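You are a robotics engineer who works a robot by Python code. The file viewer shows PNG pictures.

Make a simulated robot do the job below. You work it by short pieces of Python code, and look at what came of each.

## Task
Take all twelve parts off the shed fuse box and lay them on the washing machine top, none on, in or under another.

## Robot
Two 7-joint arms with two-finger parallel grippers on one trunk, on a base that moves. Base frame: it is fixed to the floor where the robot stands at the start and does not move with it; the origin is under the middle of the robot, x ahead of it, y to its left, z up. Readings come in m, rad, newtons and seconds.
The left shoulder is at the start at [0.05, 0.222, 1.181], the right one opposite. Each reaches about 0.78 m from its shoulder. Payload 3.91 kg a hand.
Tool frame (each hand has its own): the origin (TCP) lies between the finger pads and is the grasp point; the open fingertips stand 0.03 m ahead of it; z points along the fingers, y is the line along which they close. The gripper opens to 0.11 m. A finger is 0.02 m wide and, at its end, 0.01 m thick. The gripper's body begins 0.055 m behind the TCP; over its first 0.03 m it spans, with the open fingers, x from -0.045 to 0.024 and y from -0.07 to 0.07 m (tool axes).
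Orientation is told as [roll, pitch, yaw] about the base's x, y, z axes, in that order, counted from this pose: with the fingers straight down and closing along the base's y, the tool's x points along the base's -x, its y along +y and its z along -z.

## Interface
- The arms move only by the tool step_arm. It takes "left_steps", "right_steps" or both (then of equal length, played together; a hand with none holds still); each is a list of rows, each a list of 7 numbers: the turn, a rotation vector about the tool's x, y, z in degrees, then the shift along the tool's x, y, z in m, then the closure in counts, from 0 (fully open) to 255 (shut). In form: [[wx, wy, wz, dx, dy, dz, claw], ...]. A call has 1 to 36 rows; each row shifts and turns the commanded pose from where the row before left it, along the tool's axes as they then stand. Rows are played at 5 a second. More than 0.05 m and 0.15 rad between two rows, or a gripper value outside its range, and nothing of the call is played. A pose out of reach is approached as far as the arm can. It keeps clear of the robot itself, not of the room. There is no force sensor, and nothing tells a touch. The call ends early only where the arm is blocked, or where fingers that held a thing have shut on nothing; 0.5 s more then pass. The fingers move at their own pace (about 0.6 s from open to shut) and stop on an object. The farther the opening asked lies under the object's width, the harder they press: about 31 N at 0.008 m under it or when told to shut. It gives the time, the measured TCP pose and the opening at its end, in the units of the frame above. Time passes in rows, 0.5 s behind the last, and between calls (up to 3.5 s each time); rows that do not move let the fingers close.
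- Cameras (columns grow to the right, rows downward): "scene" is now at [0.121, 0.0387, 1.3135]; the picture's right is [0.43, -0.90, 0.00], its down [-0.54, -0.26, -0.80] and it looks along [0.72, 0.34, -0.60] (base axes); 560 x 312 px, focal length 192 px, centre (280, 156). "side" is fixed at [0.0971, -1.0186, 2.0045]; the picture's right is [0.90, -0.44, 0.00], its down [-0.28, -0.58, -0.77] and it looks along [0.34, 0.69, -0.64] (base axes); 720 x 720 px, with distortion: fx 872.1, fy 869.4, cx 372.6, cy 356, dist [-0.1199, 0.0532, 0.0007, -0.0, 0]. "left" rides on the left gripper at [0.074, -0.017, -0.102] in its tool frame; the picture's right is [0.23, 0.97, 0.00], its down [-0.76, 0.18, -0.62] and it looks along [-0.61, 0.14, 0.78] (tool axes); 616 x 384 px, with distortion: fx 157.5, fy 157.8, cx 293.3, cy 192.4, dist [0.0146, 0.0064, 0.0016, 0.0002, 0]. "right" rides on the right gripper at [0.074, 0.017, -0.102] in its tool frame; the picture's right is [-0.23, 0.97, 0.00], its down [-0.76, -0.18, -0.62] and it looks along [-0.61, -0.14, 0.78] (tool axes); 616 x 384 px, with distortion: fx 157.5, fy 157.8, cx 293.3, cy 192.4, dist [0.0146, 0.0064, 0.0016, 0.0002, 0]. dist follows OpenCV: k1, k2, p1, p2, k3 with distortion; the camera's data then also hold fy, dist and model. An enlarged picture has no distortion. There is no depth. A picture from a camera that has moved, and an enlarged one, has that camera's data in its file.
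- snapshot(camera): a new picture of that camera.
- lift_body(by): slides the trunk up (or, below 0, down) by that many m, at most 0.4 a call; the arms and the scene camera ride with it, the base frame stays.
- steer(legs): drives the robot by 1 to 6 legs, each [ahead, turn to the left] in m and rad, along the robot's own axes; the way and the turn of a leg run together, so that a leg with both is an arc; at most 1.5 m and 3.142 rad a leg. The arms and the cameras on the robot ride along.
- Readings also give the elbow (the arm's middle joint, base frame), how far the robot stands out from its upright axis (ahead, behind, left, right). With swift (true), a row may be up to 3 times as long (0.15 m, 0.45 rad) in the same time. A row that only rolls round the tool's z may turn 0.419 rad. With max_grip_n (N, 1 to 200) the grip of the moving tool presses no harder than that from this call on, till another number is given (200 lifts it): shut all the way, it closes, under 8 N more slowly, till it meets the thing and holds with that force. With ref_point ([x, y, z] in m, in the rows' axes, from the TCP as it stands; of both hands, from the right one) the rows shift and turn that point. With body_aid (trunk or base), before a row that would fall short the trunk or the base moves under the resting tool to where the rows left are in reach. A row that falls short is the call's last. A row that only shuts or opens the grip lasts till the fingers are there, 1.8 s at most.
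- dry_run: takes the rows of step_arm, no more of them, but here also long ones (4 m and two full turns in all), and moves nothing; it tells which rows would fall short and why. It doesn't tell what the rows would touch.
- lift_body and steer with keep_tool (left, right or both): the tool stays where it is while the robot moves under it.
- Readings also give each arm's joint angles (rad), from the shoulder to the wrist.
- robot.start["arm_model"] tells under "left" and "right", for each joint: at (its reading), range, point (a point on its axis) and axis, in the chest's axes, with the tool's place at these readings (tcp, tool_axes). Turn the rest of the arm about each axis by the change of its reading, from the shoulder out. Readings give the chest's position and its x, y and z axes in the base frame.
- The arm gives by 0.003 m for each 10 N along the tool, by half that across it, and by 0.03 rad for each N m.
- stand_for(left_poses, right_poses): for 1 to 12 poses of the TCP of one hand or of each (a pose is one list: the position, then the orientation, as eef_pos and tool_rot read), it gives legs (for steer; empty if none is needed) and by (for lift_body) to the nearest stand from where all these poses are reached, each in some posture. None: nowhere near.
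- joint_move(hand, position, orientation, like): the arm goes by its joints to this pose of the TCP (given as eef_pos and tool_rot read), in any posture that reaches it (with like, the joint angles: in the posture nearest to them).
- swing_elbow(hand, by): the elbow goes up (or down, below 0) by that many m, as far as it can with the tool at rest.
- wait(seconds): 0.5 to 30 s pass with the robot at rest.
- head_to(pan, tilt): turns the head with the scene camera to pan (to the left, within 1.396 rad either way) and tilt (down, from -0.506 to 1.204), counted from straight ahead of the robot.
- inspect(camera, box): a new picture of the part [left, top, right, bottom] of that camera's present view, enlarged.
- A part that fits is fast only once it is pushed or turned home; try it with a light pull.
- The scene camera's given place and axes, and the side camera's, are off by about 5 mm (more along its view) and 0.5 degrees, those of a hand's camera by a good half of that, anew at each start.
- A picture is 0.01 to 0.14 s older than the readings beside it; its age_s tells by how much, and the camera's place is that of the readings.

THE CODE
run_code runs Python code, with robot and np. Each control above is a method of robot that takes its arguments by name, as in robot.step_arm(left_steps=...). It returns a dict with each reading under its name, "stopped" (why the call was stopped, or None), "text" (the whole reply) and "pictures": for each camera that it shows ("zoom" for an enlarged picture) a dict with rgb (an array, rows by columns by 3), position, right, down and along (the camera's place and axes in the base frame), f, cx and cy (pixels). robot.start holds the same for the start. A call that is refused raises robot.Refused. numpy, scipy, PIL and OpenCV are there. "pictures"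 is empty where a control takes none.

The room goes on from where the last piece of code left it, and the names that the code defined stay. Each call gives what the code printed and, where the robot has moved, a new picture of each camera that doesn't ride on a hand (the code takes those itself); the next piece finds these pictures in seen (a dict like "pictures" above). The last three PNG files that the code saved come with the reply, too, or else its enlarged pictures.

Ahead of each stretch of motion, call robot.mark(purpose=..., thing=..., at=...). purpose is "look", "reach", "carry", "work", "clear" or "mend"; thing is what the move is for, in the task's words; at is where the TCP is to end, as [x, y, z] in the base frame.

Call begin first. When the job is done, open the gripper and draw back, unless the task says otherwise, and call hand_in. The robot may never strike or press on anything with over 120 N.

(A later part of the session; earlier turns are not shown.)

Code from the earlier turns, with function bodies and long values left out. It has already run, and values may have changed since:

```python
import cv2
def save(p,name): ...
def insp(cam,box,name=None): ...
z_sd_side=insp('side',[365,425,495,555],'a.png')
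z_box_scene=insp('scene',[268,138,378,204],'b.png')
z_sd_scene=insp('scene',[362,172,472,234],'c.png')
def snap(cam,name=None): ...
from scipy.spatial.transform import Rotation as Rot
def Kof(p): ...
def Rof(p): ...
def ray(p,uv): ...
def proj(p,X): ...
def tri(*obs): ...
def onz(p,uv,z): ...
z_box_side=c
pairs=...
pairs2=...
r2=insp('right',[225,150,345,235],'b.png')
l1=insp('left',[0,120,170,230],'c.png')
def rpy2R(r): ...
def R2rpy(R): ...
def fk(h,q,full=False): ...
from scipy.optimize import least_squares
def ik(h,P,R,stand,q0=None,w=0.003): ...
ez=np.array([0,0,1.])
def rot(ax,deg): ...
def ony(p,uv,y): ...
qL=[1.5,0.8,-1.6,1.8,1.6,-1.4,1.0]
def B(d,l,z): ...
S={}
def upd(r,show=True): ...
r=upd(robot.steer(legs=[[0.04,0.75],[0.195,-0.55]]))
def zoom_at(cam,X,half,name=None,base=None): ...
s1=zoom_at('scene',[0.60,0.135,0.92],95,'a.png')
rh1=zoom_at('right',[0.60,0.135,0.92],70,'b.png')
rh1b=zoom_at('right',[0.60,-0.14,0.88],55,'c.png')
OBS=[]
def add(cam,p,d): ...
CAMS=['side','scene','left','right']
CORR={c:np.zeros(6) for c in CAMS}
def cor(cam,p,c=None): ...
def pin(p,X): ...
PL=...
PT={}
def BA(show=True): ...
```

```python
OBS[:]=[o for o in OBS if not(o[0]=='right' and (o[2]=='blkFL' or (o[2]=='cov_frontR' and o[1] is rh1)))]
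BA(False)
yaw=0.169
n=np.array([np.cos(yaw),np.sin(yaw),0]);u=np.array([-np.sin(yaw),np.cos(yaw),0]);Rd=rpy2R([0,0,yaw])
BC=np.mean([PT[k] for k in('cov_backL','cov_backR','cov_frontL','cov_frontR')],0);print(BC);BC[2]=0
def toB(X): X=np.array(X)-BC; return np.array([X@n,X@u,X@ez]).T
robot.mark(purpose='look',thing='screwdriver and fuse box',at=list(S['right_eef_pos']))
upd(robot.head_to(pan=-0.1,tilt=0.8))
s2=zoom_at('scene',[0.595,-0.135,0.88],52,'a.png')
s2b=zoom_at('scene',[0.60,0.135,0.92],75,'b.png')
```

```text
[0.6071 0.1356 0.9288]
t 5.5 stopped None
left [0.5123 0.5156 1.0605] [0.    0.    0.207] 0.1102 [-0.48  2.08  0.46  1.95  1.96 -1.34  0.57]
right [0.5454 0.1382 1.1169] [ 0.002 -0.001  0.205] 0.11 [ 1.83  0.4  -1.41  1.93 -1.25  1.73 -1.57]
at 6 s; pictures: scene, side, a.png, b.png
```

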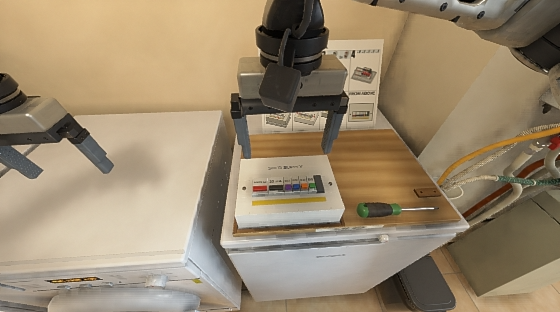

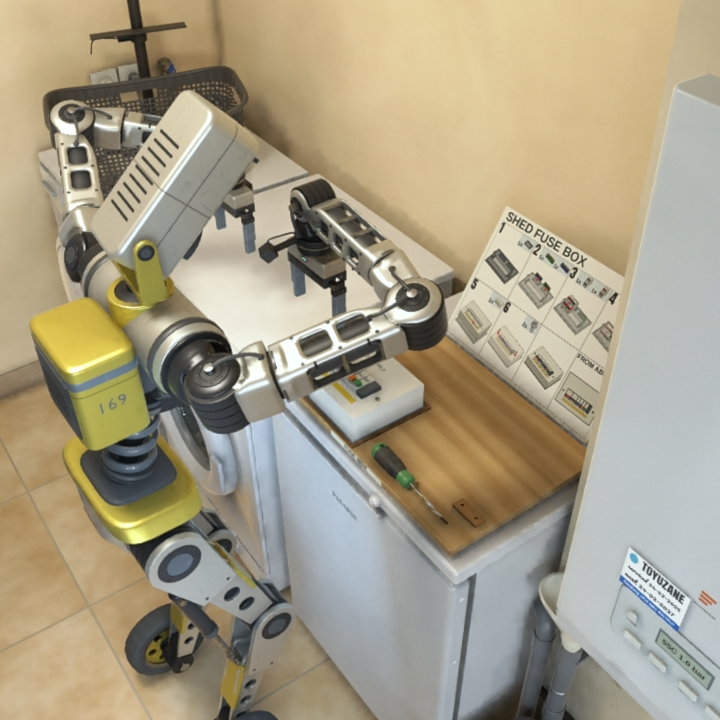

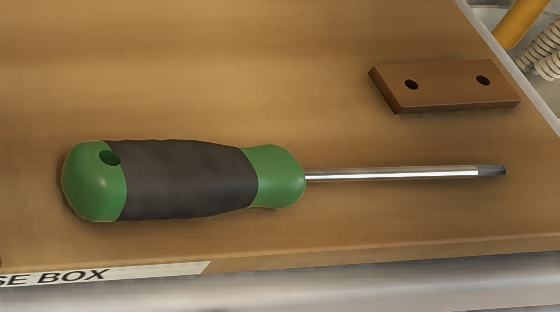

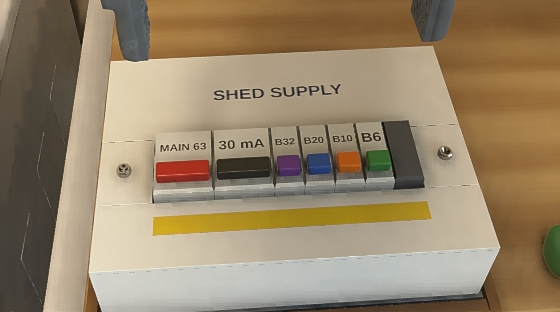

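```python
add('scene',s2,{'hole1':(411.5,84),'hole2':(483,80),'hhole':(109.5,157),'label':(211,261),'blkBL':(374,66)})
add('scene',s2b,{'cov_backL':(111,61),'cov_backR':(432.5,46),'cov_frontL':(89,273),'cov_frontR':(499.5,247),'yel_FL':(153,235.5),'yel_FR':(432,219),'yel_BR':(428,201.5),'yel_BL':(153.5,217)})
BA()
V=[cor('side',z_sd_side),cor('scene',s2),cor('right',rh1b),cor('right',r2),cor('scene',z_sd_scene)]
tip,e=tri((V[0],(455,544)),(V[1],(506,170.5)),(V[2],(85,209)),(V[3],(160,308)),(V[4],(452,219)));print(tip,e)
# shaft line: planes through two image points each
L=[((252,328),(420,511)),((306,175.5),(476,171)),((284,175),(112,205)),((283,277),(176,304)),((252,174.5),(422,213))]
N=[np.cross(ray(p,a)[1],ray(p,b)[1]) for p,(a,b) in zip(V,L)];N=np.array([v/np.linalg.norm(v) for v in N])
ax=np.linalg.svd(N)[2][-1];ax*=np.sign(ax[1]);print(ax,N@ax,[(tip-p['position'])@v for p,v in zip(V,N)])
def axdist(p,uv,o,a):
    c,v=ray(p,uv);w=np.cross(a,v);w/=np.linalg.norm(w)
    s=np.linalg.lstsq(np.c_[a,-v],c-o,rcond=None)[0][0]; return round(s,4),round((c-o)@w,4)
for uv in [(62,180),(90,140),(100,222),(135,141),(140,219),(175,139),(185,218),(242,148),(255,206),(270,144),(282,208),(305,175)]: print(uv,axdist(V[1],uv,tip,ax))
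print(axdist(V[0],(250,325),tip,ax))
def overlay(p,pts,name,col=(255,0,0),sc=1,lines=()):
    im=cv2.resize(p['rgb'],None,fx=sc,fy=sc,interpolation=cv2.INTER_CUBIC).copy()
    f=lambda X:tuple(np.round(((proj(p,X)+.5)*sc-.5)*16).astype(int))
    for X in pts: cv2.circle(im,f(X),24,col,-1,cv2.LINE_AA,4)
    for a,b in lines: cv2.line(im,f(a),f(b),(0,255,255),1,cv2.LINE_AA,4)
    if name: save(im,name)
    return im
for p,nm in zip(V[:3],'abc'): overlay(p,[tip+ax*s for s in np.arange(0,0.221,0.01)],nm+'.png')
```

```text
out right cov_frontR [1.5508 3.3505]
cost 19.31299898307936 102
side [ 0.0002 -0.0009 -0.0047 -0.0018  0.0037  0.0011]
scene [-0.0015 -0.001   0.0069 -0.0024 -0.0011 -0.0027]
left [ 0.0009  0.0006  0.0039 -0.0002 -0.0041  0.0012]
right [-0.0022  0.0003  0.0024  0.0008 -0.0019  0.0019]
blkBL [ 0.6617 -0.1985  0.8728]
blkFL [ 0.6385 -0.2026  0.8728]
blkFR [ 0.6489 -0.2612  0.8727]
cov_backL [0.6695 0.2637 0.9271]
cov_backR [0.7089 0.0361 0.9271]
cov_frontL [0.5106 0.2356 0.927 ]
cov_frontR [0.5507 0.0084 0.9269]
hhole [ 0.5811 -0.0485  0.898 ]
hole1 [ 0.6521 -0.212   0.8728]
hole2 [ 0.6584 -0.2475  0.8728]
label [ 0.5559 -0.0971  0.8628]
yel_BL [0.5488 0.2078 0.9271]
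yel_BR [0.5764 0.048  0.9271]
yel_FL [0.5371 0.2057 0.9271]
yel_FR [0.5651 0.0458 0.9272]
[ 0.6093 -0.2366  0.8721] [0.0007 0.0003 0.0002 0.0009 0.0006]
[-0.1482  0.9884  0.034 ] [-0.0021 -0.0027  0.0018  0.0088 -0.0058] [np.float64(-0.00039302027928726573), np.float64(-0.00019448105668964225), np.float64(0.00017148538495160957), np.float64(-0.0006201168327323514), np.float64(3.4088836462134566e-05)]
(62, 180) (np.float64(0.2056), np.float64(-0.0001))
(90, 140) (np.float64(0.1908), np.float64(-0.017))
(100, 222) (np.float64(0.1914), np.float64(0.0179))
(135, 141) (np.float64(0.1702), np.float64(-0.0161))
(140, 219) (np.float64(0.1732), np.float64(0.0171))
(175, 139) (np.float64(0.1517), np.float64(-0.0166))
(185, 218) (np.float64(0.1529), np.float64(0.0172))
(242, 148) (np.float64(0.1214), np.float64(-0.0121))
(255, 206) (np.float64(0.1201), np.float64(0.0129))
(270, 144) (np.float64(0.1081), np.float64(-0.0135))
(282, 208) (np.float64(0.108), np.float64(0.014))
(305, 175) (np.float64(0.0943), np.float64(0.0002))
(np.float64(0.1042), np.float64(0.0004))
at 6 s; pictures: a.png, b.png, c.png
```

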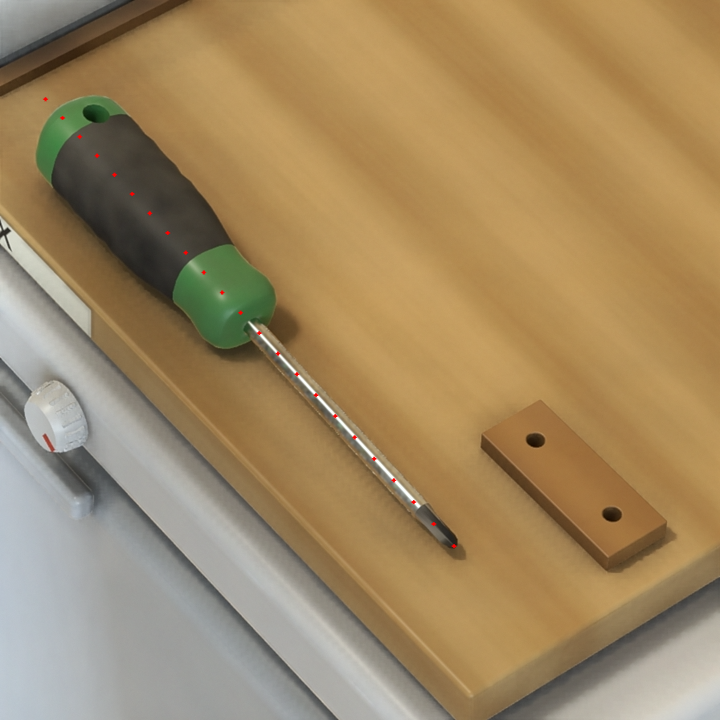

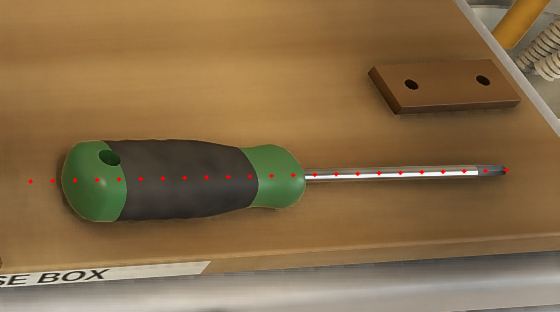

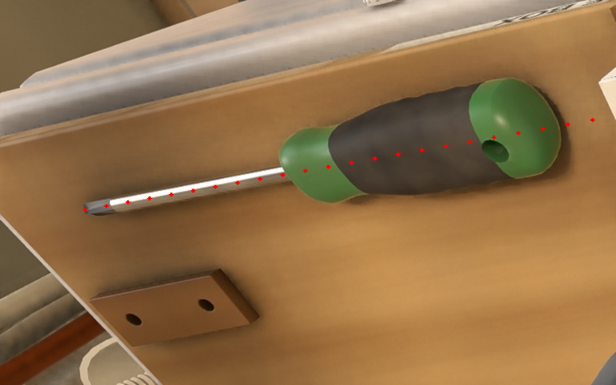

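```python
BC=np.mean([PT[k] for k in('cov_backL','cov_backR','cov_frontL','cov_frontR')],0);ZC=BC[2];BC[2]=0
yaw=0.173
n=np.array([np.cos(yaw),np.sin(yaw),0]);u=np.array([-np.sin(yaw),np.cos(yaw),0]);Rd=rpy2R([0,0,yaw])
CMD={}
def meas(h): return np.array(S[h+'_eef_pos']),rpy2R(S[h+'_tool_rot'])
def sync(h,w=None):
    P,R=meas(h); CMD[h]=[P,R,CMD[h][2] if (w is None and h in CMD) else w]
sync('left',0.11);sync('right',0.11)
def slerp(Ra,Rb,t): return Ra@Rot.from_rotvec(Rot.from_matrix(Ra.T@Rb).as_rotvec()*t).as_matrix()
def ang(Ra,Rb): return np.linalg.norm(Rot.from_matrix(Ra.T@Rb).as_rotvec())
def mix(a,b,t): return [a[0]+(b[0]-a[0])*t,slerp(a[1],b[1],t),a[2]+(b[2]-a[2])*t]
def plan(start,wps,blend=0.03,wmax=0.135,acc=0.014):
    # wps: (P,R,width,step per row); None keeps the value
    K=[list(start)];Vv=[]
    for P,R,w,v in wps:
        K.append([K[-1][0] if P is None else np.array(P,float),K[-1][1] if R is None else R,K[-1][2] if w is None else w]);Vv.append(v)
    Ln=[max(np.linalg.norm(b[0]-a[0]),1e-6) for a,b in zip(K,K[1:])]
    bl=[0]+[min(blend,0.4*Ln[i],0.4*Ln[i+1]) for i in range(len(Ln)-1)]+[0]
    D=[];VV=[]
    for i in range(len(Ln)):
        t0,t1=bl[i]/Ln[i],1-bl[i+1]/Ln[i]
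        for t in np.linspace(t0,t1,40,endpoint=False): D.append(mix(K[i],K[i+1],t));VV.append(Vv[i])
        if i<len(Ln)-1:
            a=mix(K[i],K[i+1],t1);b=mix(K[i+1],K[i+2],bl[i+1]/Ln[i+1])
            for t in np.linspace(0,1,16,endpoint=False): D.append(mix(mix(a,K[i+1],t),mix(K[i+1],b,t),t));VV.append(min(0.03,Vv[i]+(Vv[i+1]-Vv[i])*t))
    D.append(K[-1])
    dp=np.array([np.linalg.norm(b[0]-a[0]) for a,b in zip(D,D[1:])]);da=np.array([ang(a[1],b[1]) for a,b in zip(D,D[1:])])
    ds=np.maximum(np.maximum(dp,da*0.2),1e-9); vm=ds/np.maximum(np.maximum(dp/np.array(VV),da/wmax),1e-9)
    v=np.r_[0,np.minimum(vm[:-1],vm[1:]),0]
    for i in range(len(ds)): v[i+1]=min(v[i+1],np.sqrt(v[i]**2+2*acc*ds[i]))
    for i in range(len(ds))[::-1]: v[i]=min(v[i],np.sqrt(v[i+1]**2+2*acc*ds[i]))
    T=np.r_[0,np.cumsum(2*ds/np.maximum(v[:-1]+v[1:],1e-9))];N=max(1,int(np.ceil(T[-1])))
    out=[]
    for t in np.linspace(0,T[-1],N+1)[1:]:
        j=min(np.searchsorted(T,t)-1,len(ds)-1);out.append(mix(D[j],D[j+1],min(1,(t-T[j])/(T[j+1]-T[j]))))
    return out
def torows(start,poses):
    rows=[];a=start
    for b in poses:
        rows.append([float(x) for x in np.r_[np.degrees(Rot.from_matrix(a[1].T@b[1]).as_rotvec()),a[1].T@(b[0]-a[0]),np.clip(255*(1-b[2]/0.11),0,255)]]);a=b
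    return rows
def err(h):
    P,R=meas(h);return P-CMD[h][0],Rot.from_matrix(R@CMD[h][1].T).as_rotvec()
def play(dry=False,kw={},**tr):
    N=max(len(v) for v in tr.values())
    tr={h:v+[v[-1]]*(N-len(v)) for h,v in tr.items()}
    if dry:
        print(N,'rows',robot.dry_run(**{h+'_steps':torows(CMD[h],v[::-1][::int(np.ceil(N/36))][::-1]) for h,v in tr.items()})['text']);return
    for i in range(0,N,36):
        r=upd(robot.step_arm(**{h+'_steps':torows(CMD[h],v[i:i+36]) for h,v in tr.items()},**kw),False)
        for h,v in tr.items(): CMD[h]=list(v[i:i+36][-1])
        if r['stopped']: print('STOPPED',r['text']);raise RuntimeError('stopped')
    for h in tr:
        e=err(h);print(h,N,'rows t',r['t'],'B',toB(meas(h)[0]),'err mm',(e[0]*1000).round(1),'mrad',(e[1]*1000).round(0),'w',S[h+'_width'],np.round(S[h+'_joint angles'],2))
    return r
def go(h,wps,dry=False,kw={},**k): return play(dry,kw,**{h:plan(CMD[h],wps,**k)})
def grip(h,w,force=None,extra=0):
    return play(False,{} if force is None else {'max_grip_n':force},**{h:[[CMD[h][0],CMD[h][1],w]]*(1+extra)})
def mark(p,t,at): robot.mark(purpose=p,thing=t,at=[float(x) for x in at])
tip0,ax0=tip.copy(),ax.copy()
xh=np.array([ax[0],ax[1],0]);xh/=np.linalg.norm(xh)
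Rg=np.c_[xh,np.cross(-ez,xh),-ez]
Pg=tip+ax*0.117;Pg[2]=0.896
mark('reach','screwdriver',Pg)
go('right',[(Pg+[0,0,0.11],Rg,0.06,0.04),(Pg+[0,0,0.05],None,None,0.03)],dry=True)
r=go('right',[(Pg+[0,0,0.11],Rg,0.06,0.04),(Pg+[0,0,0.05],None,None,0.03)])
print(r['pictures'].keys())
rh2=zoom_at('right',tip+ax*0.12,140,'a.png')
overlay(cor('right',rh2),[tip+ax*s for s in np.arange(0,0.201,0.01)]+[PT['hhole'],PT['hole1'],PT['hole2'],PT['label']],'a.png',sc=2)
```

```text
16 rows every row is in reach
right 16 rows t 9.0 B [-0.0617 -0.2516  0.9467] err mm [ 0.5 -1.6  0.7] mrad [ 3.  3. -0.] w 0.0608 [ 1.52  1.35 -1.69  2.22 -1.68  1.44 -0.64]
dict_keys([])
at 9 s; pictures: scene, side, a.png
```

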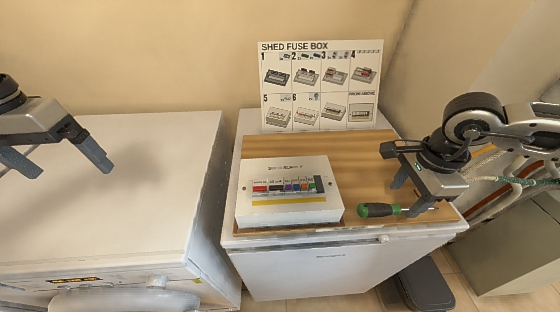

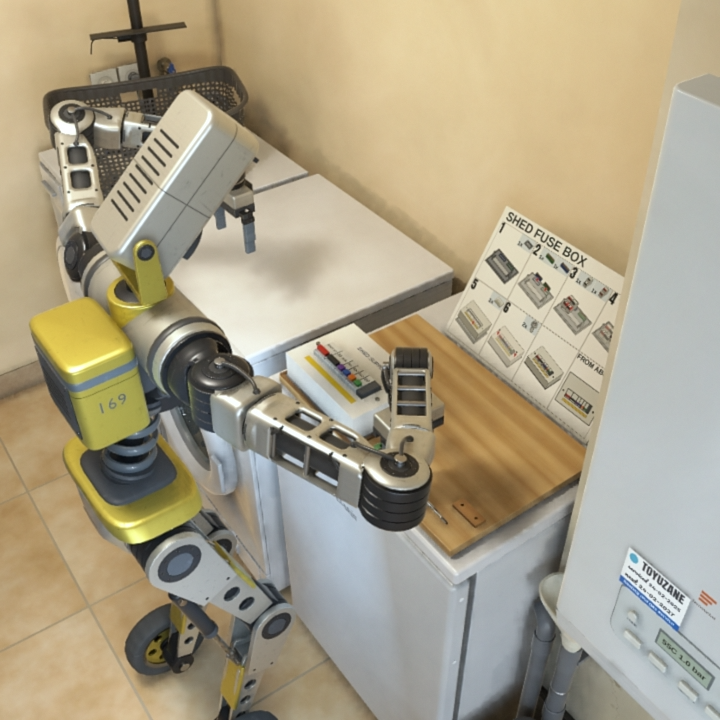

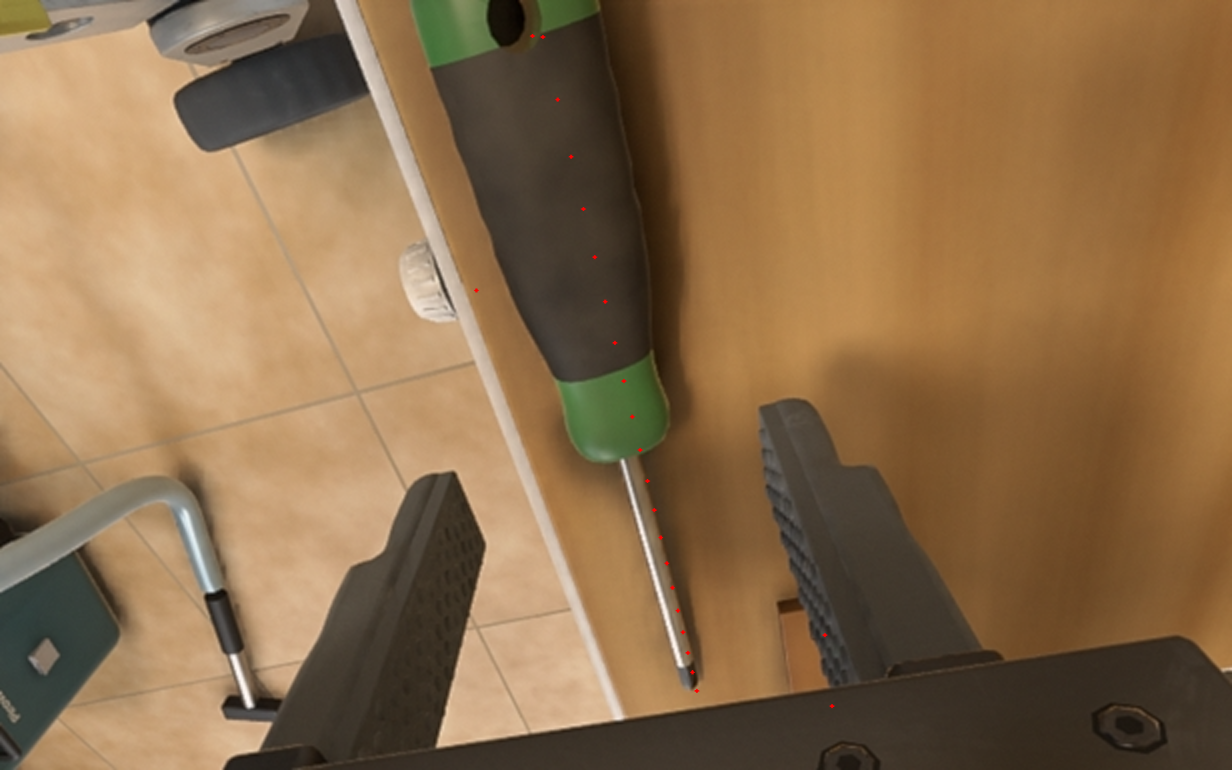

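```python
P,R=meas('right')
fz=zoom_at('right',P+R@[0,0,0.02],70)
overlay(cor('right',fz),[P+R@[x,y*S['right_width']/2,0.03] for x in(-.01,.01) for y in(-1,1)]+[tip],'a.png',sc=2)
rh2f=snap('right');overlay(cor('right',rh2f),[],'b.png',sc=2)
sh=insp('scene',[255,35,390,135],'c.png')
```

```text
at 9 s; pictures: a.png, b.png, c.png
```

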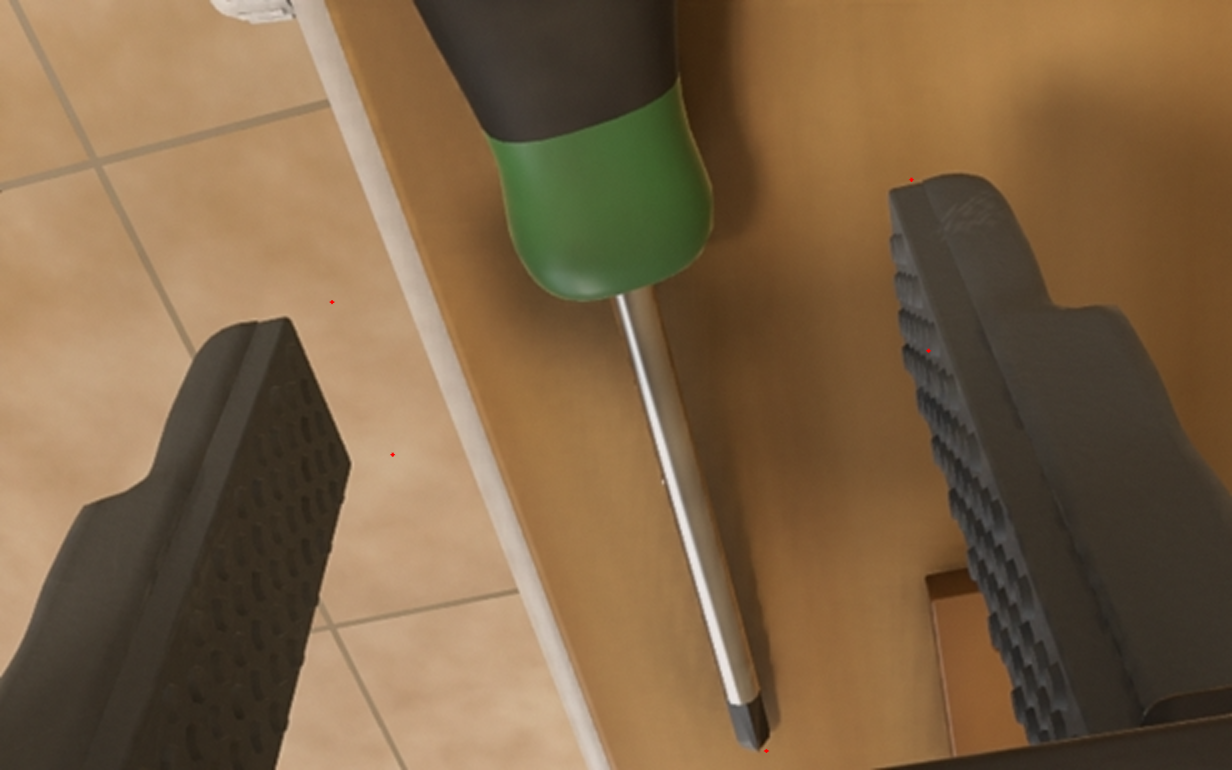

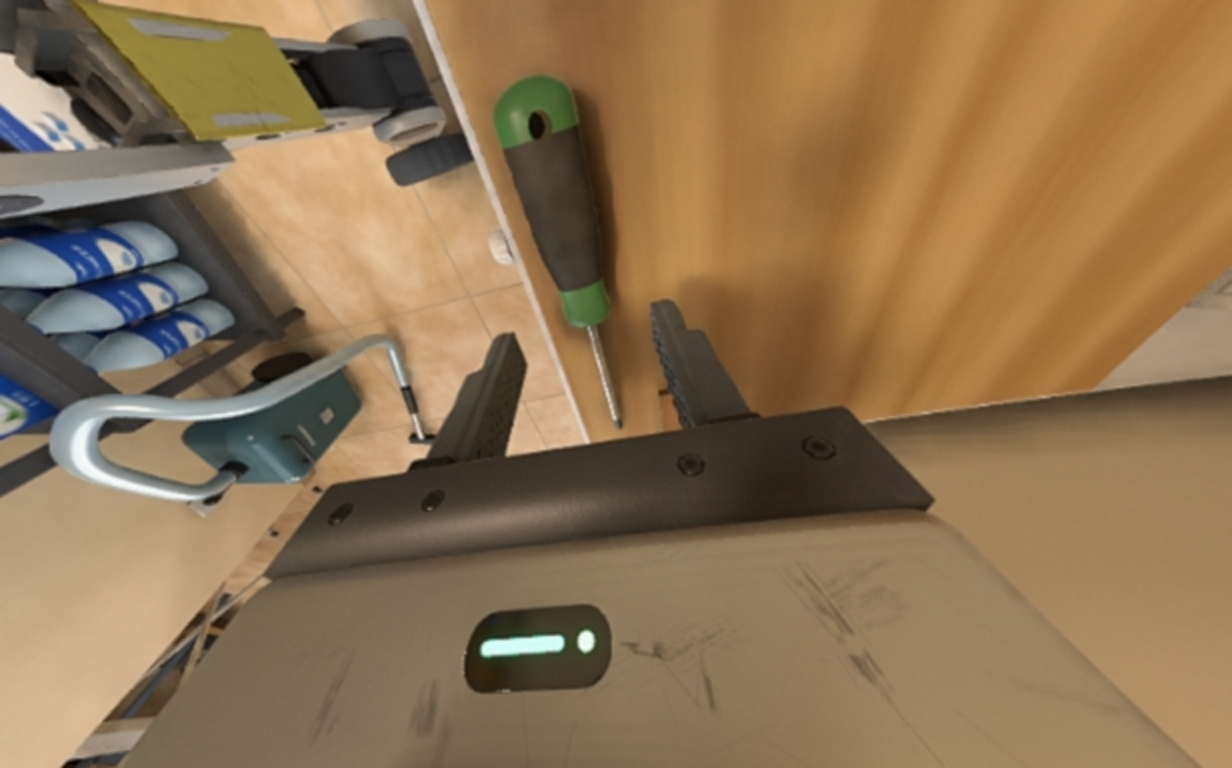

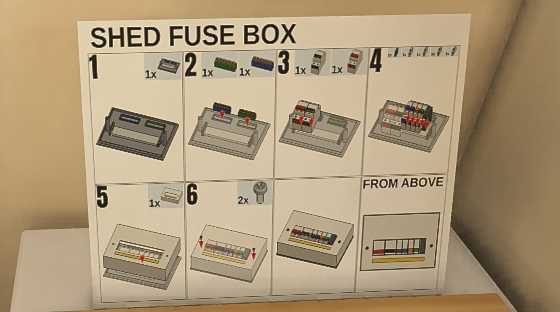

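```python
def ftips(h):
    P,R=meas(h);return [P+R@[x,y*S[h+'_width']/2,0.03] for x in(-.01,.01) for y in(-1,1)]
FR1=ftips('right');FL1=ftips('left')
fs=zoom_at('scene',np.mean(FR1,0),47); overlay(cor('scene',fs),FR1,'a.png',sc=2);print(proj(cor('scene',fs),FR1)*2)
fl=zoom_at('left',np.mean(FL1,0),90); overlay(cor('left',fl),FL1,'b.png',sc=2);print(proj(cor('left',fl),FL1)*2)
fs2=zoom_at('scene',np.mean(FL1,0),60); overlay(cor('scene',fs2),FL1,'c.png',sc=2);print(proj(cor('scene',fs2),FL1)*2)
```

```text
[[726.4594 470.7214]
 [565.9671 190.144 ]
 [617.8064 475.0524]
 [467.2803 193.6797]]
[[ 188.6981  355.2688]
 [ 953.1979  506.8699]
 [ 188.4739  213.2479]
 [1015.1129  392.509 ]]
[[861.164  273.3349]
 [259.0962 317.1137]
 [806.3802 351.8975]
 [177.8922 399.3237]]
at 9 s; pictures: a.png, b.png, c.png
```

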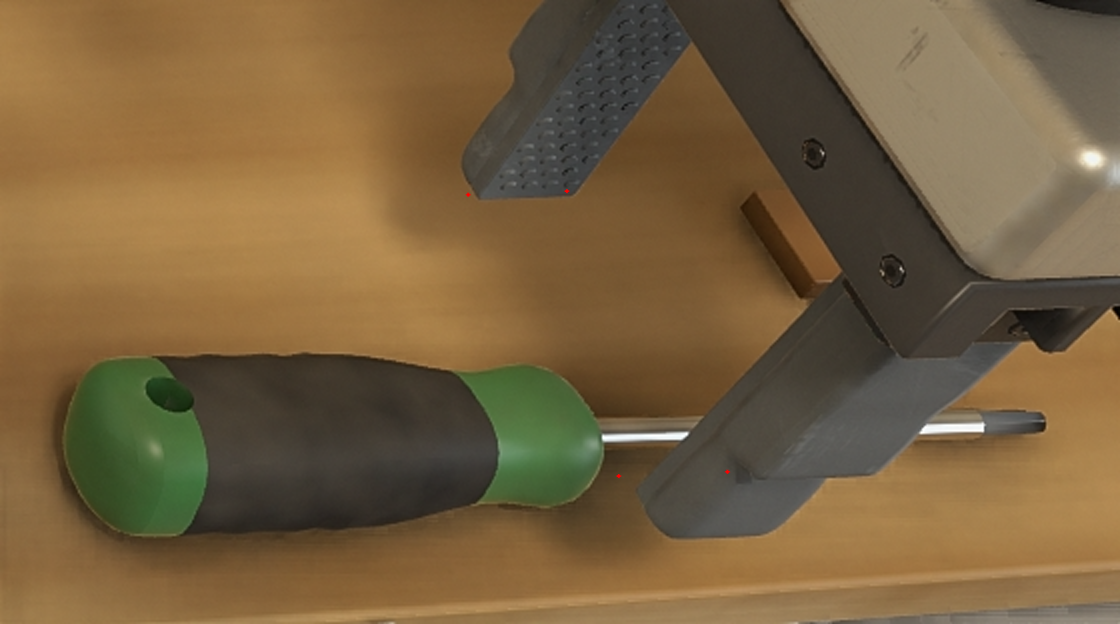

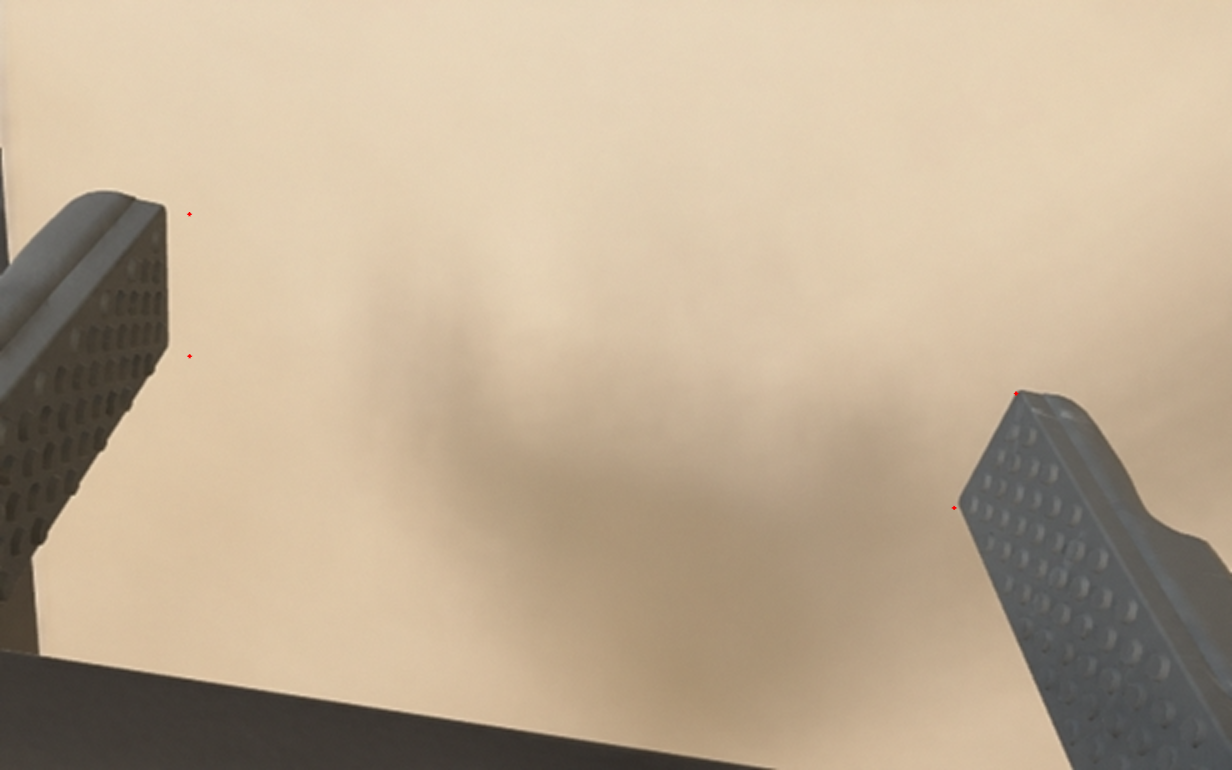

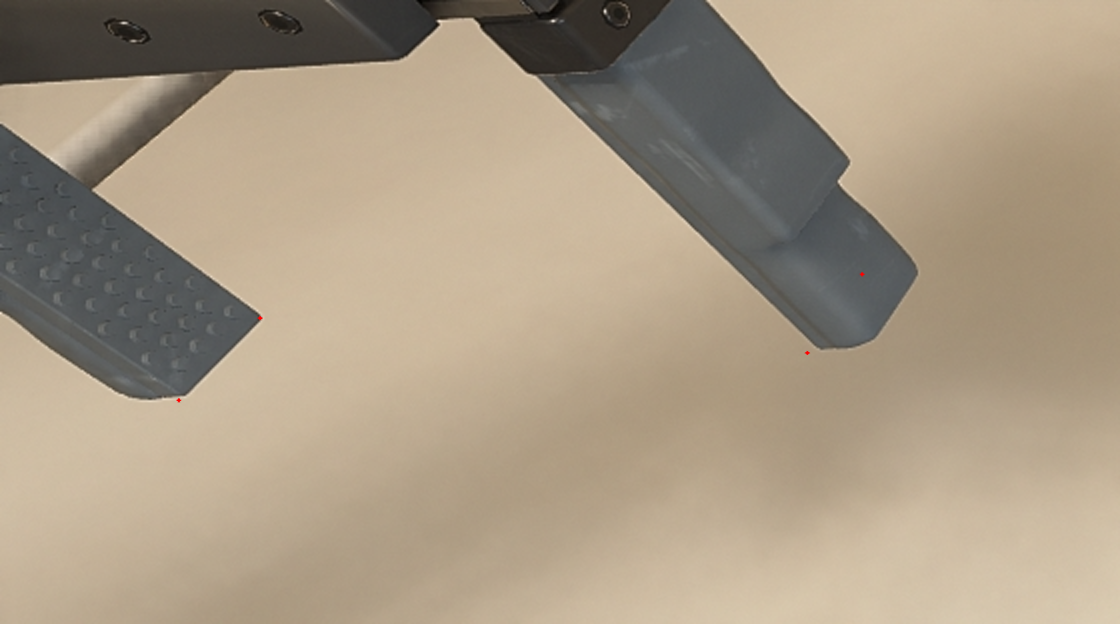

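```python
TOBS=[]
def addT(cam,p,h,d,sc=2):
    P,R=meas(h)
    for (sx,sy),uv in d.items(): TOBS.append((cam,p,P,R,S[h+'_width'],sx,sy,(np.array(uv,float)+.5)/sc-.5,cam==h))
addT('right',fz,'right',{(1,-1):(290,317),(-1,-1):(351,465),(1,1):(889,190)})
addT('scene',fs,'right',{(1,1):(479,199),(-1,1):(573,195),(1,-1):(636,492)})
addT('left',fl,'left',{(1,-1):(166,205),(-1,-1):(168,346),(1,1):(1020,389),(-1,1):(958,503)})
addT('scene',fs2,'left',{(1,1):(184,397),(-1,1):(262,317),(1,-1):(821,350)})
add('right',rh2f,{'hhole':(270,61.5)}); add('right',fz,{'tip':(378.5,372.5),'blkFL':(465,299)})
add('scene',fs,{'hhole':(84.5,197),'tip':(522,210.5)})
add('side',z_sd_side,{'tip':(455,544)});add('scene',s2,{'tip':(506,170.5)});add('right',rh1b,{'tip':(85,209)});add('right',r2,{'tip':(160,308)})
FT=np.array([0.0098,0.001,0.03])
def BA(show=True):
    names=sorted({o[2] for o in OBS})
    X0=np.array([tri(*[(o[1],o[3]) for o in OBS if o[2]==k])[0] for k in names])
    def f(x,det=False):
        C={c:x[6*i:6*i+6] for i,c in enumerate(CAMS)}; ft=x[24:27]; X=dict(zip(names,x[27:].reshape(-1,3))); res=[];cache={}
        for cam,p,k,uv in OBS:
            if id(p) not in cache: cache[id(p)]=cor(cam,p,C[cam])
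            e=pin(cache[id(p)],X[k])-uv
            sg=np.hypot(1.0,p['f']*(0.0002 if cam=='side' else 0.001))
            if det and np.linalg.norm(e)>2.5*sg: print('  out',cam,k,e)
            res+=list(e/sg)
        for cam,p,P,R,w,sx,sy,uv,own in TOBS:
            if id(p) not in cache: cache[id(p)]=cor(cam,p,C[cam])
            e=pin(cache[id(p)],P+R@[sx*ft[0],sy*(w/2+ft[1]),ft[2]])-uv
            sg=1.0 if own else 1.5
            if det and np.linalg.norm(e)>2*sg: print('  outT',cam,sx,sy,e)
            res+=list(e/sg)
        res+=list((ft-[0.01,0.001,0.03])/[0.001,0.002,0.002])
        for c in CAMS:
            s=(1 if c in('side','scene') else 0.55)
            res+=list(C[c][:3]/(np.array([.004,.004,.007])*s))+list(C[c][3:]/(0.007*s))
        for g in PL:
            zs=np.array([X[k][2] for k in g if k in X]); res+=list((zs-zs.mean())/0.0002)
        return np.array(res)
    s=least_squares(f,np.r_[np.concatenate([CORR[c] for c in CAMS]),FT,X0.ravel()],loss='soft_l1',x_scale=0.01)
    for i,c in enumerate(CAMS): CORR[c]=s.x[6*i:6*i+6]
    FT[:]=s.x[24:27]
    PT.update(dict(zip(names,s.x[27:].reshape(-1,3))))
    if show:
        f(s.x,True); print('cost',s.cost,len(s.fun)-len(s.x),'FT',FT)
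        for c in CAMS: print(c,CORR[c])
        for k in names: print(k,PT[k])
BA()
V=[cor('side',z_sd_side),cor('scene',s2),cor('right',rh1b),cor('right',r2),cor('scene',z_sd_scene),cor('right',fz)]
L=L[:5]+[((317,146),(371.5,349))]
N=[np.cross(ray(p,a)[1],ray(p,b)[1]) for p,(a,b) in zip(V,L)];N=np.array([v/np.linalg.norm(v) for v in N])
tip=PT['tip'];ax=np.linalg.svd(N)[2][-1];ax*=np.sign(ax[1]);print(ax,N@ax)
overlay(cor('right',rh2),[tip+ax*s for s in np.arange(0,0.201,0.01)]+[PT['hhole']],'a.png',sc=1)
```

```text
out right cov_frontR [1.7048 3.5588]
cost 31.76545783446431 143 FT [0.0098 0.0011 0.0305]
side [ 0.0003 -0.0027 -0.0035 -0.0017  0.0044  0.004 ]
scene [-0.0038 -0.001   0.0079 -0.0032 -0.0006  0.    ]
left [ 0.002   0.0005  0.006   0.0018 -0.0037  0.002 ]
right [ 0.0015 -0.0022  0.0032  0.0075  0.0001  0.0052]
blkBL [ 0.6629 -0.1957  0.873 ]
blkFL [ 0.6396 -0.2     0.873 ]
blkFR [ 0.6503 -0.2586  0.8729]
cov_backL [0.6692 0.2663 0.9271]
cov_backR [0.7094 0.0389 0.9271]
cov_frontL [0.5106 0.2378 0.927 ]
cov_frontR [0.5512 0.0113 0.9269]
hhole [ 0.5819 -0.0457  0.8979]
hole1 [ 0.6534 -0.2093  0.873 ]
hole2 [ 0.6598 -0.2448  0.8731]
label [ 0.5569 -0.0946  0.8629]
tip [ 0.6109 -0.2339  0.8723]
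yel_BL [0.5487 0.2101 0.9271]
yel_BR [0.5767 0.0508 0.9271]
yel_FL [0.5371 0.208  0.9271]
yel_FR [0.5655 0.0484 0.9272]
[-0.1593  0.9862  0.0444] [ 0.0003 -0.0004  0.0075  0.0048 -0.0079 -0.0052]
at 9 s; pictures: a.png
```

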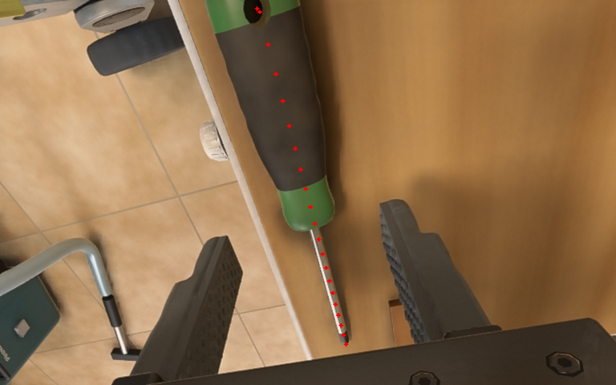

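```python
BC=np.mean([PT[k] for k in('cov_backL','cov_backR','cov_frontL','cov_frontR')],0);ZC=BC[2];BC[2]=0
yaw=0.175
n=np.array([np.cos(yaw),np.sin(yaw),0]);u=np.array([-np.sin(yaw),np.cos(yaw),0]);Rd=rpy2R([0,0,yaw])
tip0,ax0=tip.copy(),ax.copy()
xh=np.array([ax[0],ax[1],0]);xh/=np.linalg.norm(xh)
Rg=np.c_[xh,np.cross(-ez,xh),-ez]
Pg=tip+ax*0.117+[-0.0005,0,0];Pg[2]=0.8965
mark('reach','screwdriver',Pg)
go('right',[(Pg,Rg,0.05,0.025)])
grip('right',0.0)
Pg_meas,Rg_meas=meas('right')
zoom_at('right',Pg+xh*0.02-ez*0.02,130,'a.png')
zoom_at('scene',Pg,55,'b.png')
```

```text
right 4 rows t 10.3 B [-0.0628 -0.2505  0.8974] err mm [ 0.2 -0.6  0.9] mrad [ 0.  5. -0.] w 0.0512 [ 1.4   1.31 -1.74  2.17 -1.8   1.32 -0.62]
right 1 rows t 11.0 B [-0.0623 -0.2506  0.8973] err mm [ 0.7 -0.6  0.8] mrad [-0.  7. -0.] w 0.0264 [ 1.4   1.3  -1.74  2.17 -1.8   1.33 -0.62]
at 11 s; pictures: scene, side, a.png, b.png
```

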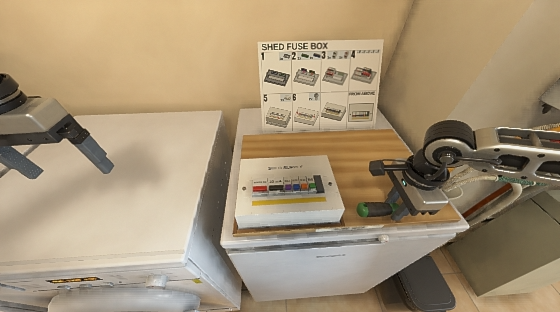

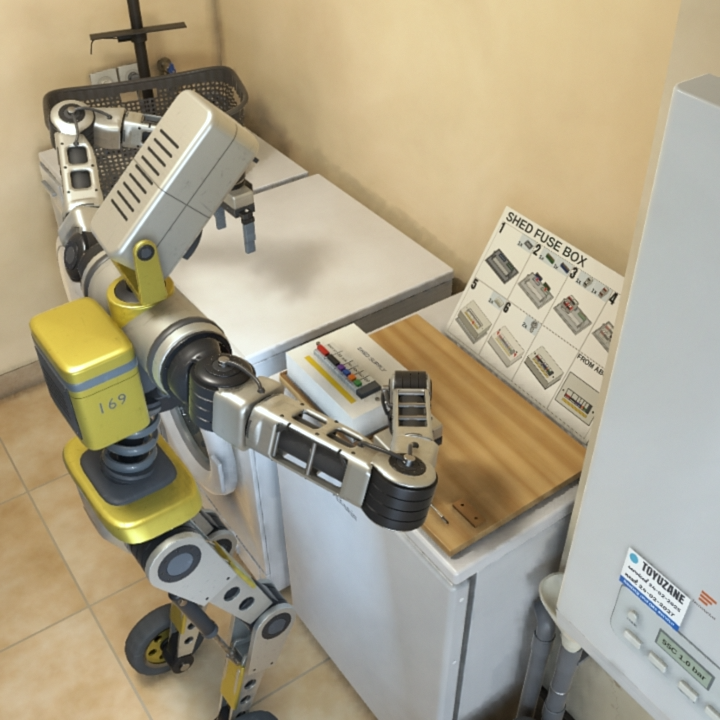

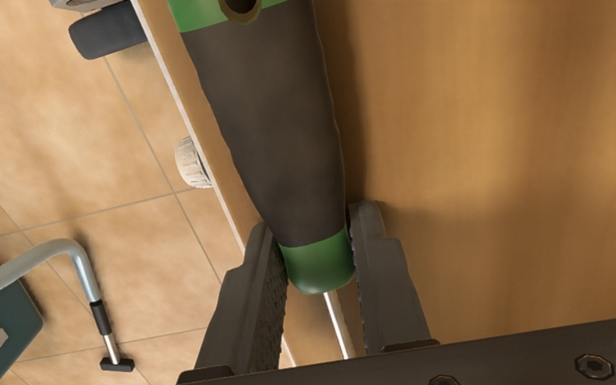

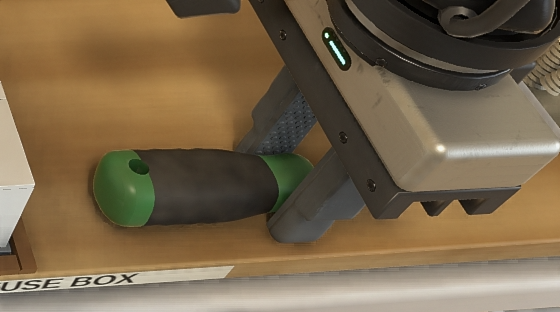

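```python
def stand(): return (*S['chest position'][:2],S['robot x, y, heading'][2],S['chest position'][2])
tipT=Rg_meas.T@(tip0-Pg_meas); axT=Rg_meas.T@ax0; print(tipT,axT)
RhR=rot(n,45)@rot(ez,-90)@Rd; PhR=B(-0.02,-0.10,1.07)
a_=RhR@axT; t_=PhR+RhR@tipT
RhL=rot(n,-42.5)@Rd; print(a_,RhL[:,2])
PpL=t_+a_*(0.172+0.095)
q,e,el=ik('left',PpL,RhL,stand(),qL);print(q,e,el,toB(PpL))
mark('reach','screwdriver',t_+a_*0.172)
r=upd(robot.joint_move(hand='left',position=[float(x) for x in PpL],orientation=[float(x) for x in R2rpy(RhL)],like=[float(x) for x in q]))
sync('left');print(CMD['left'][0]-PpL,ang(CMD['left'][1],RhL),stand())
```

```text
[-0.1163  0.0002  0.0249] [ 0.9991 -0.0007 -0.0434]
[-0.1183  0.6653  0.7371] [ 0.1176 -0.6653 -0.7373]
[ 1.6597  0.5383 -1.2493  1.8663  1.9255 -1.1732  1.3358] 1.929553292900125e-05 [0.4406 0.5191 1.2113] [-0.02    0.0158  1.167 ]
t 15.5 stopped None
left [0.5883 0.1504 1.1668] [-0.745  0.002  0.177] 0.1102 [ 1.65  0.53 -1.23  1.86  1.92 -1.18  1.34]
right [ 0.592  -0.1193  0.8973] [-0.003  0.003 -1.41 ] 0.0264 [ 1.46  1.31 -1.8   2.18 -1.79  1.31 -0.62]
[ 0.0007 -0.0002 -0.0002] 0.0042986737832002245 (0.2067, 0.1042, 0.204, 1.18)
at 16 s; pictures: scene, side
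```

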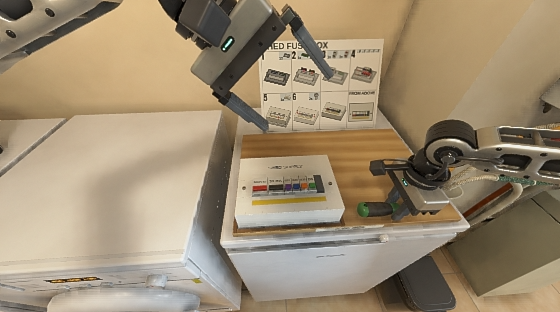

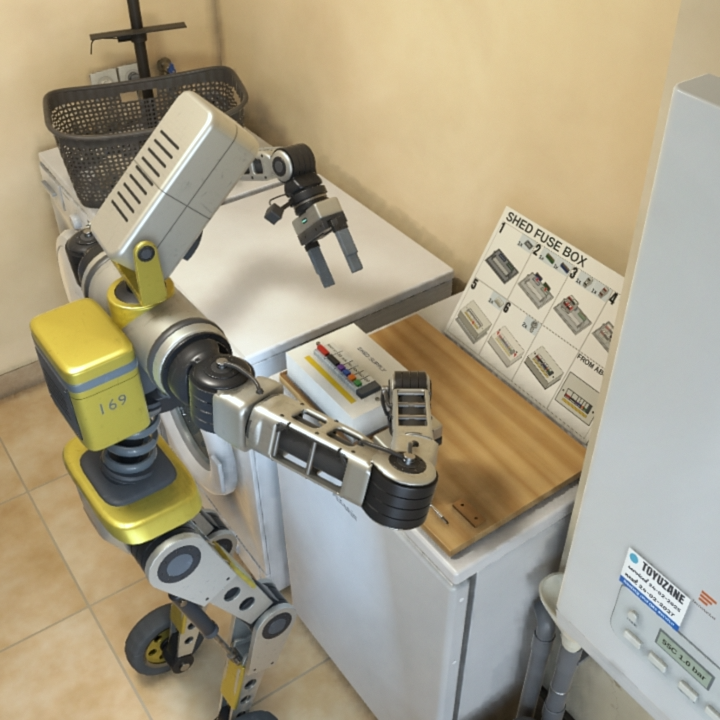

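```python
def rect(p,C,half,px=400,e1=None,e2=None):
    # top-down view on a plane through C; picture right = -u, up = +n
    e1=-u if e1 is None else e1; e2=-n if e2 is None else e2
    g=(np.arange(px)-(px-1)/2)/(px/2)*half
    X=np.array(C)+g[None,:,None]*e1+g[:,None,None]*e2
    uv=(pin(p,X.reshape(-1,3))).reshape(px,px,2).astype(np.float32)
    return cv2.remap(p['rgb'],uv[...,0],uv[...,1],cv2.INTER_CUBIC)
def cross(im):
    im=im.copy();h,w=im.shape[:2]
    for a,b in[((w//2,0),(w//2,h//8)),((w//2,h-h//8),(w//2,h)),((0,h//2),(w//8,h//2)),((w-w//8,h//2),(w,h//2))]: cv2.line(im,a,b,(255,0,0),1)
    cv2.circle(im,(w//2,h//2),2,(255,0,0),-1);return im
sR,e=tri((cor('side',z_box_side),(439,419)),(cor('scene',s2b),(446,151.5)),(cor('right',rh1),(92,231)),(cor('scene',s1),(468,238)));print(toB(sR),e)
sL,e=tri((cor('side',z_box_side),(172,169)),(cor('scene',s2b),(123.5,169)),(cor('right',rh1),(547,146)),(cor('scene',s1),(147,103)));print(toB(sL),e)
ZS={}
rows=[]
for nm,X in(('R',sR),('L',sL)):
    ims=[]
    for cam,hf in(('side',50),('scene',40),('left',45)):
        p=zoom_at(cam,X,hf);ZS[nm,cam]=p;ims.append(cross(rect(cor(cam,p),X,0.008)))
    rows.append(np.hstack(ims))
save(np.vstack(rows),'a.png')
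FL2=ftips('left');fsd=zoom_at('side',np.mean(FL2,0),50);overlay(cor('side',fsd),FL2,'b.png');print(proj(cor('side',fsd),FL2))
lh3=zoom_at('left',B(0,0,ZC),90);overlay(cor('left',lh3),[PT[k] for k in PL[0]],'c.png',sc=2);print(dict(zip(PL[0],proj(cor('left',lh3),[PT[k] for k in PL[0]])*2+.5)))
```

```text
[-0.0151 -0.0996  0.9305] [0.0006 0.0006 0.0006 0.0005]
[-0.0149  0.1006  0.9303] [0.0003 0.0007 0.0002 0.0007]
[[517.1907 315.6231]
 [333.7119 415.9091]
 [447.4779 343.4566]
 [267.3333 442.5674]]
{'cov_backL': array([857.6558, 832.6694]), 'cov_backR': array([228.2606, 441.0986]), 'cov_frontL': array([1405.8861,  260.3584]), 'cov_frontR': array([398.8761, -70.3181]), 'yel_FL': array([1119.6962,  293.1581]), 'yel_FR': array([471.4594,  50.4824]), 'yel_BL': array([1077.3419,  345.5053]), 'yel_BR': array([454.9603,  95.8087])}
at 16 s; pictures: a.png, b.png, c.png
```

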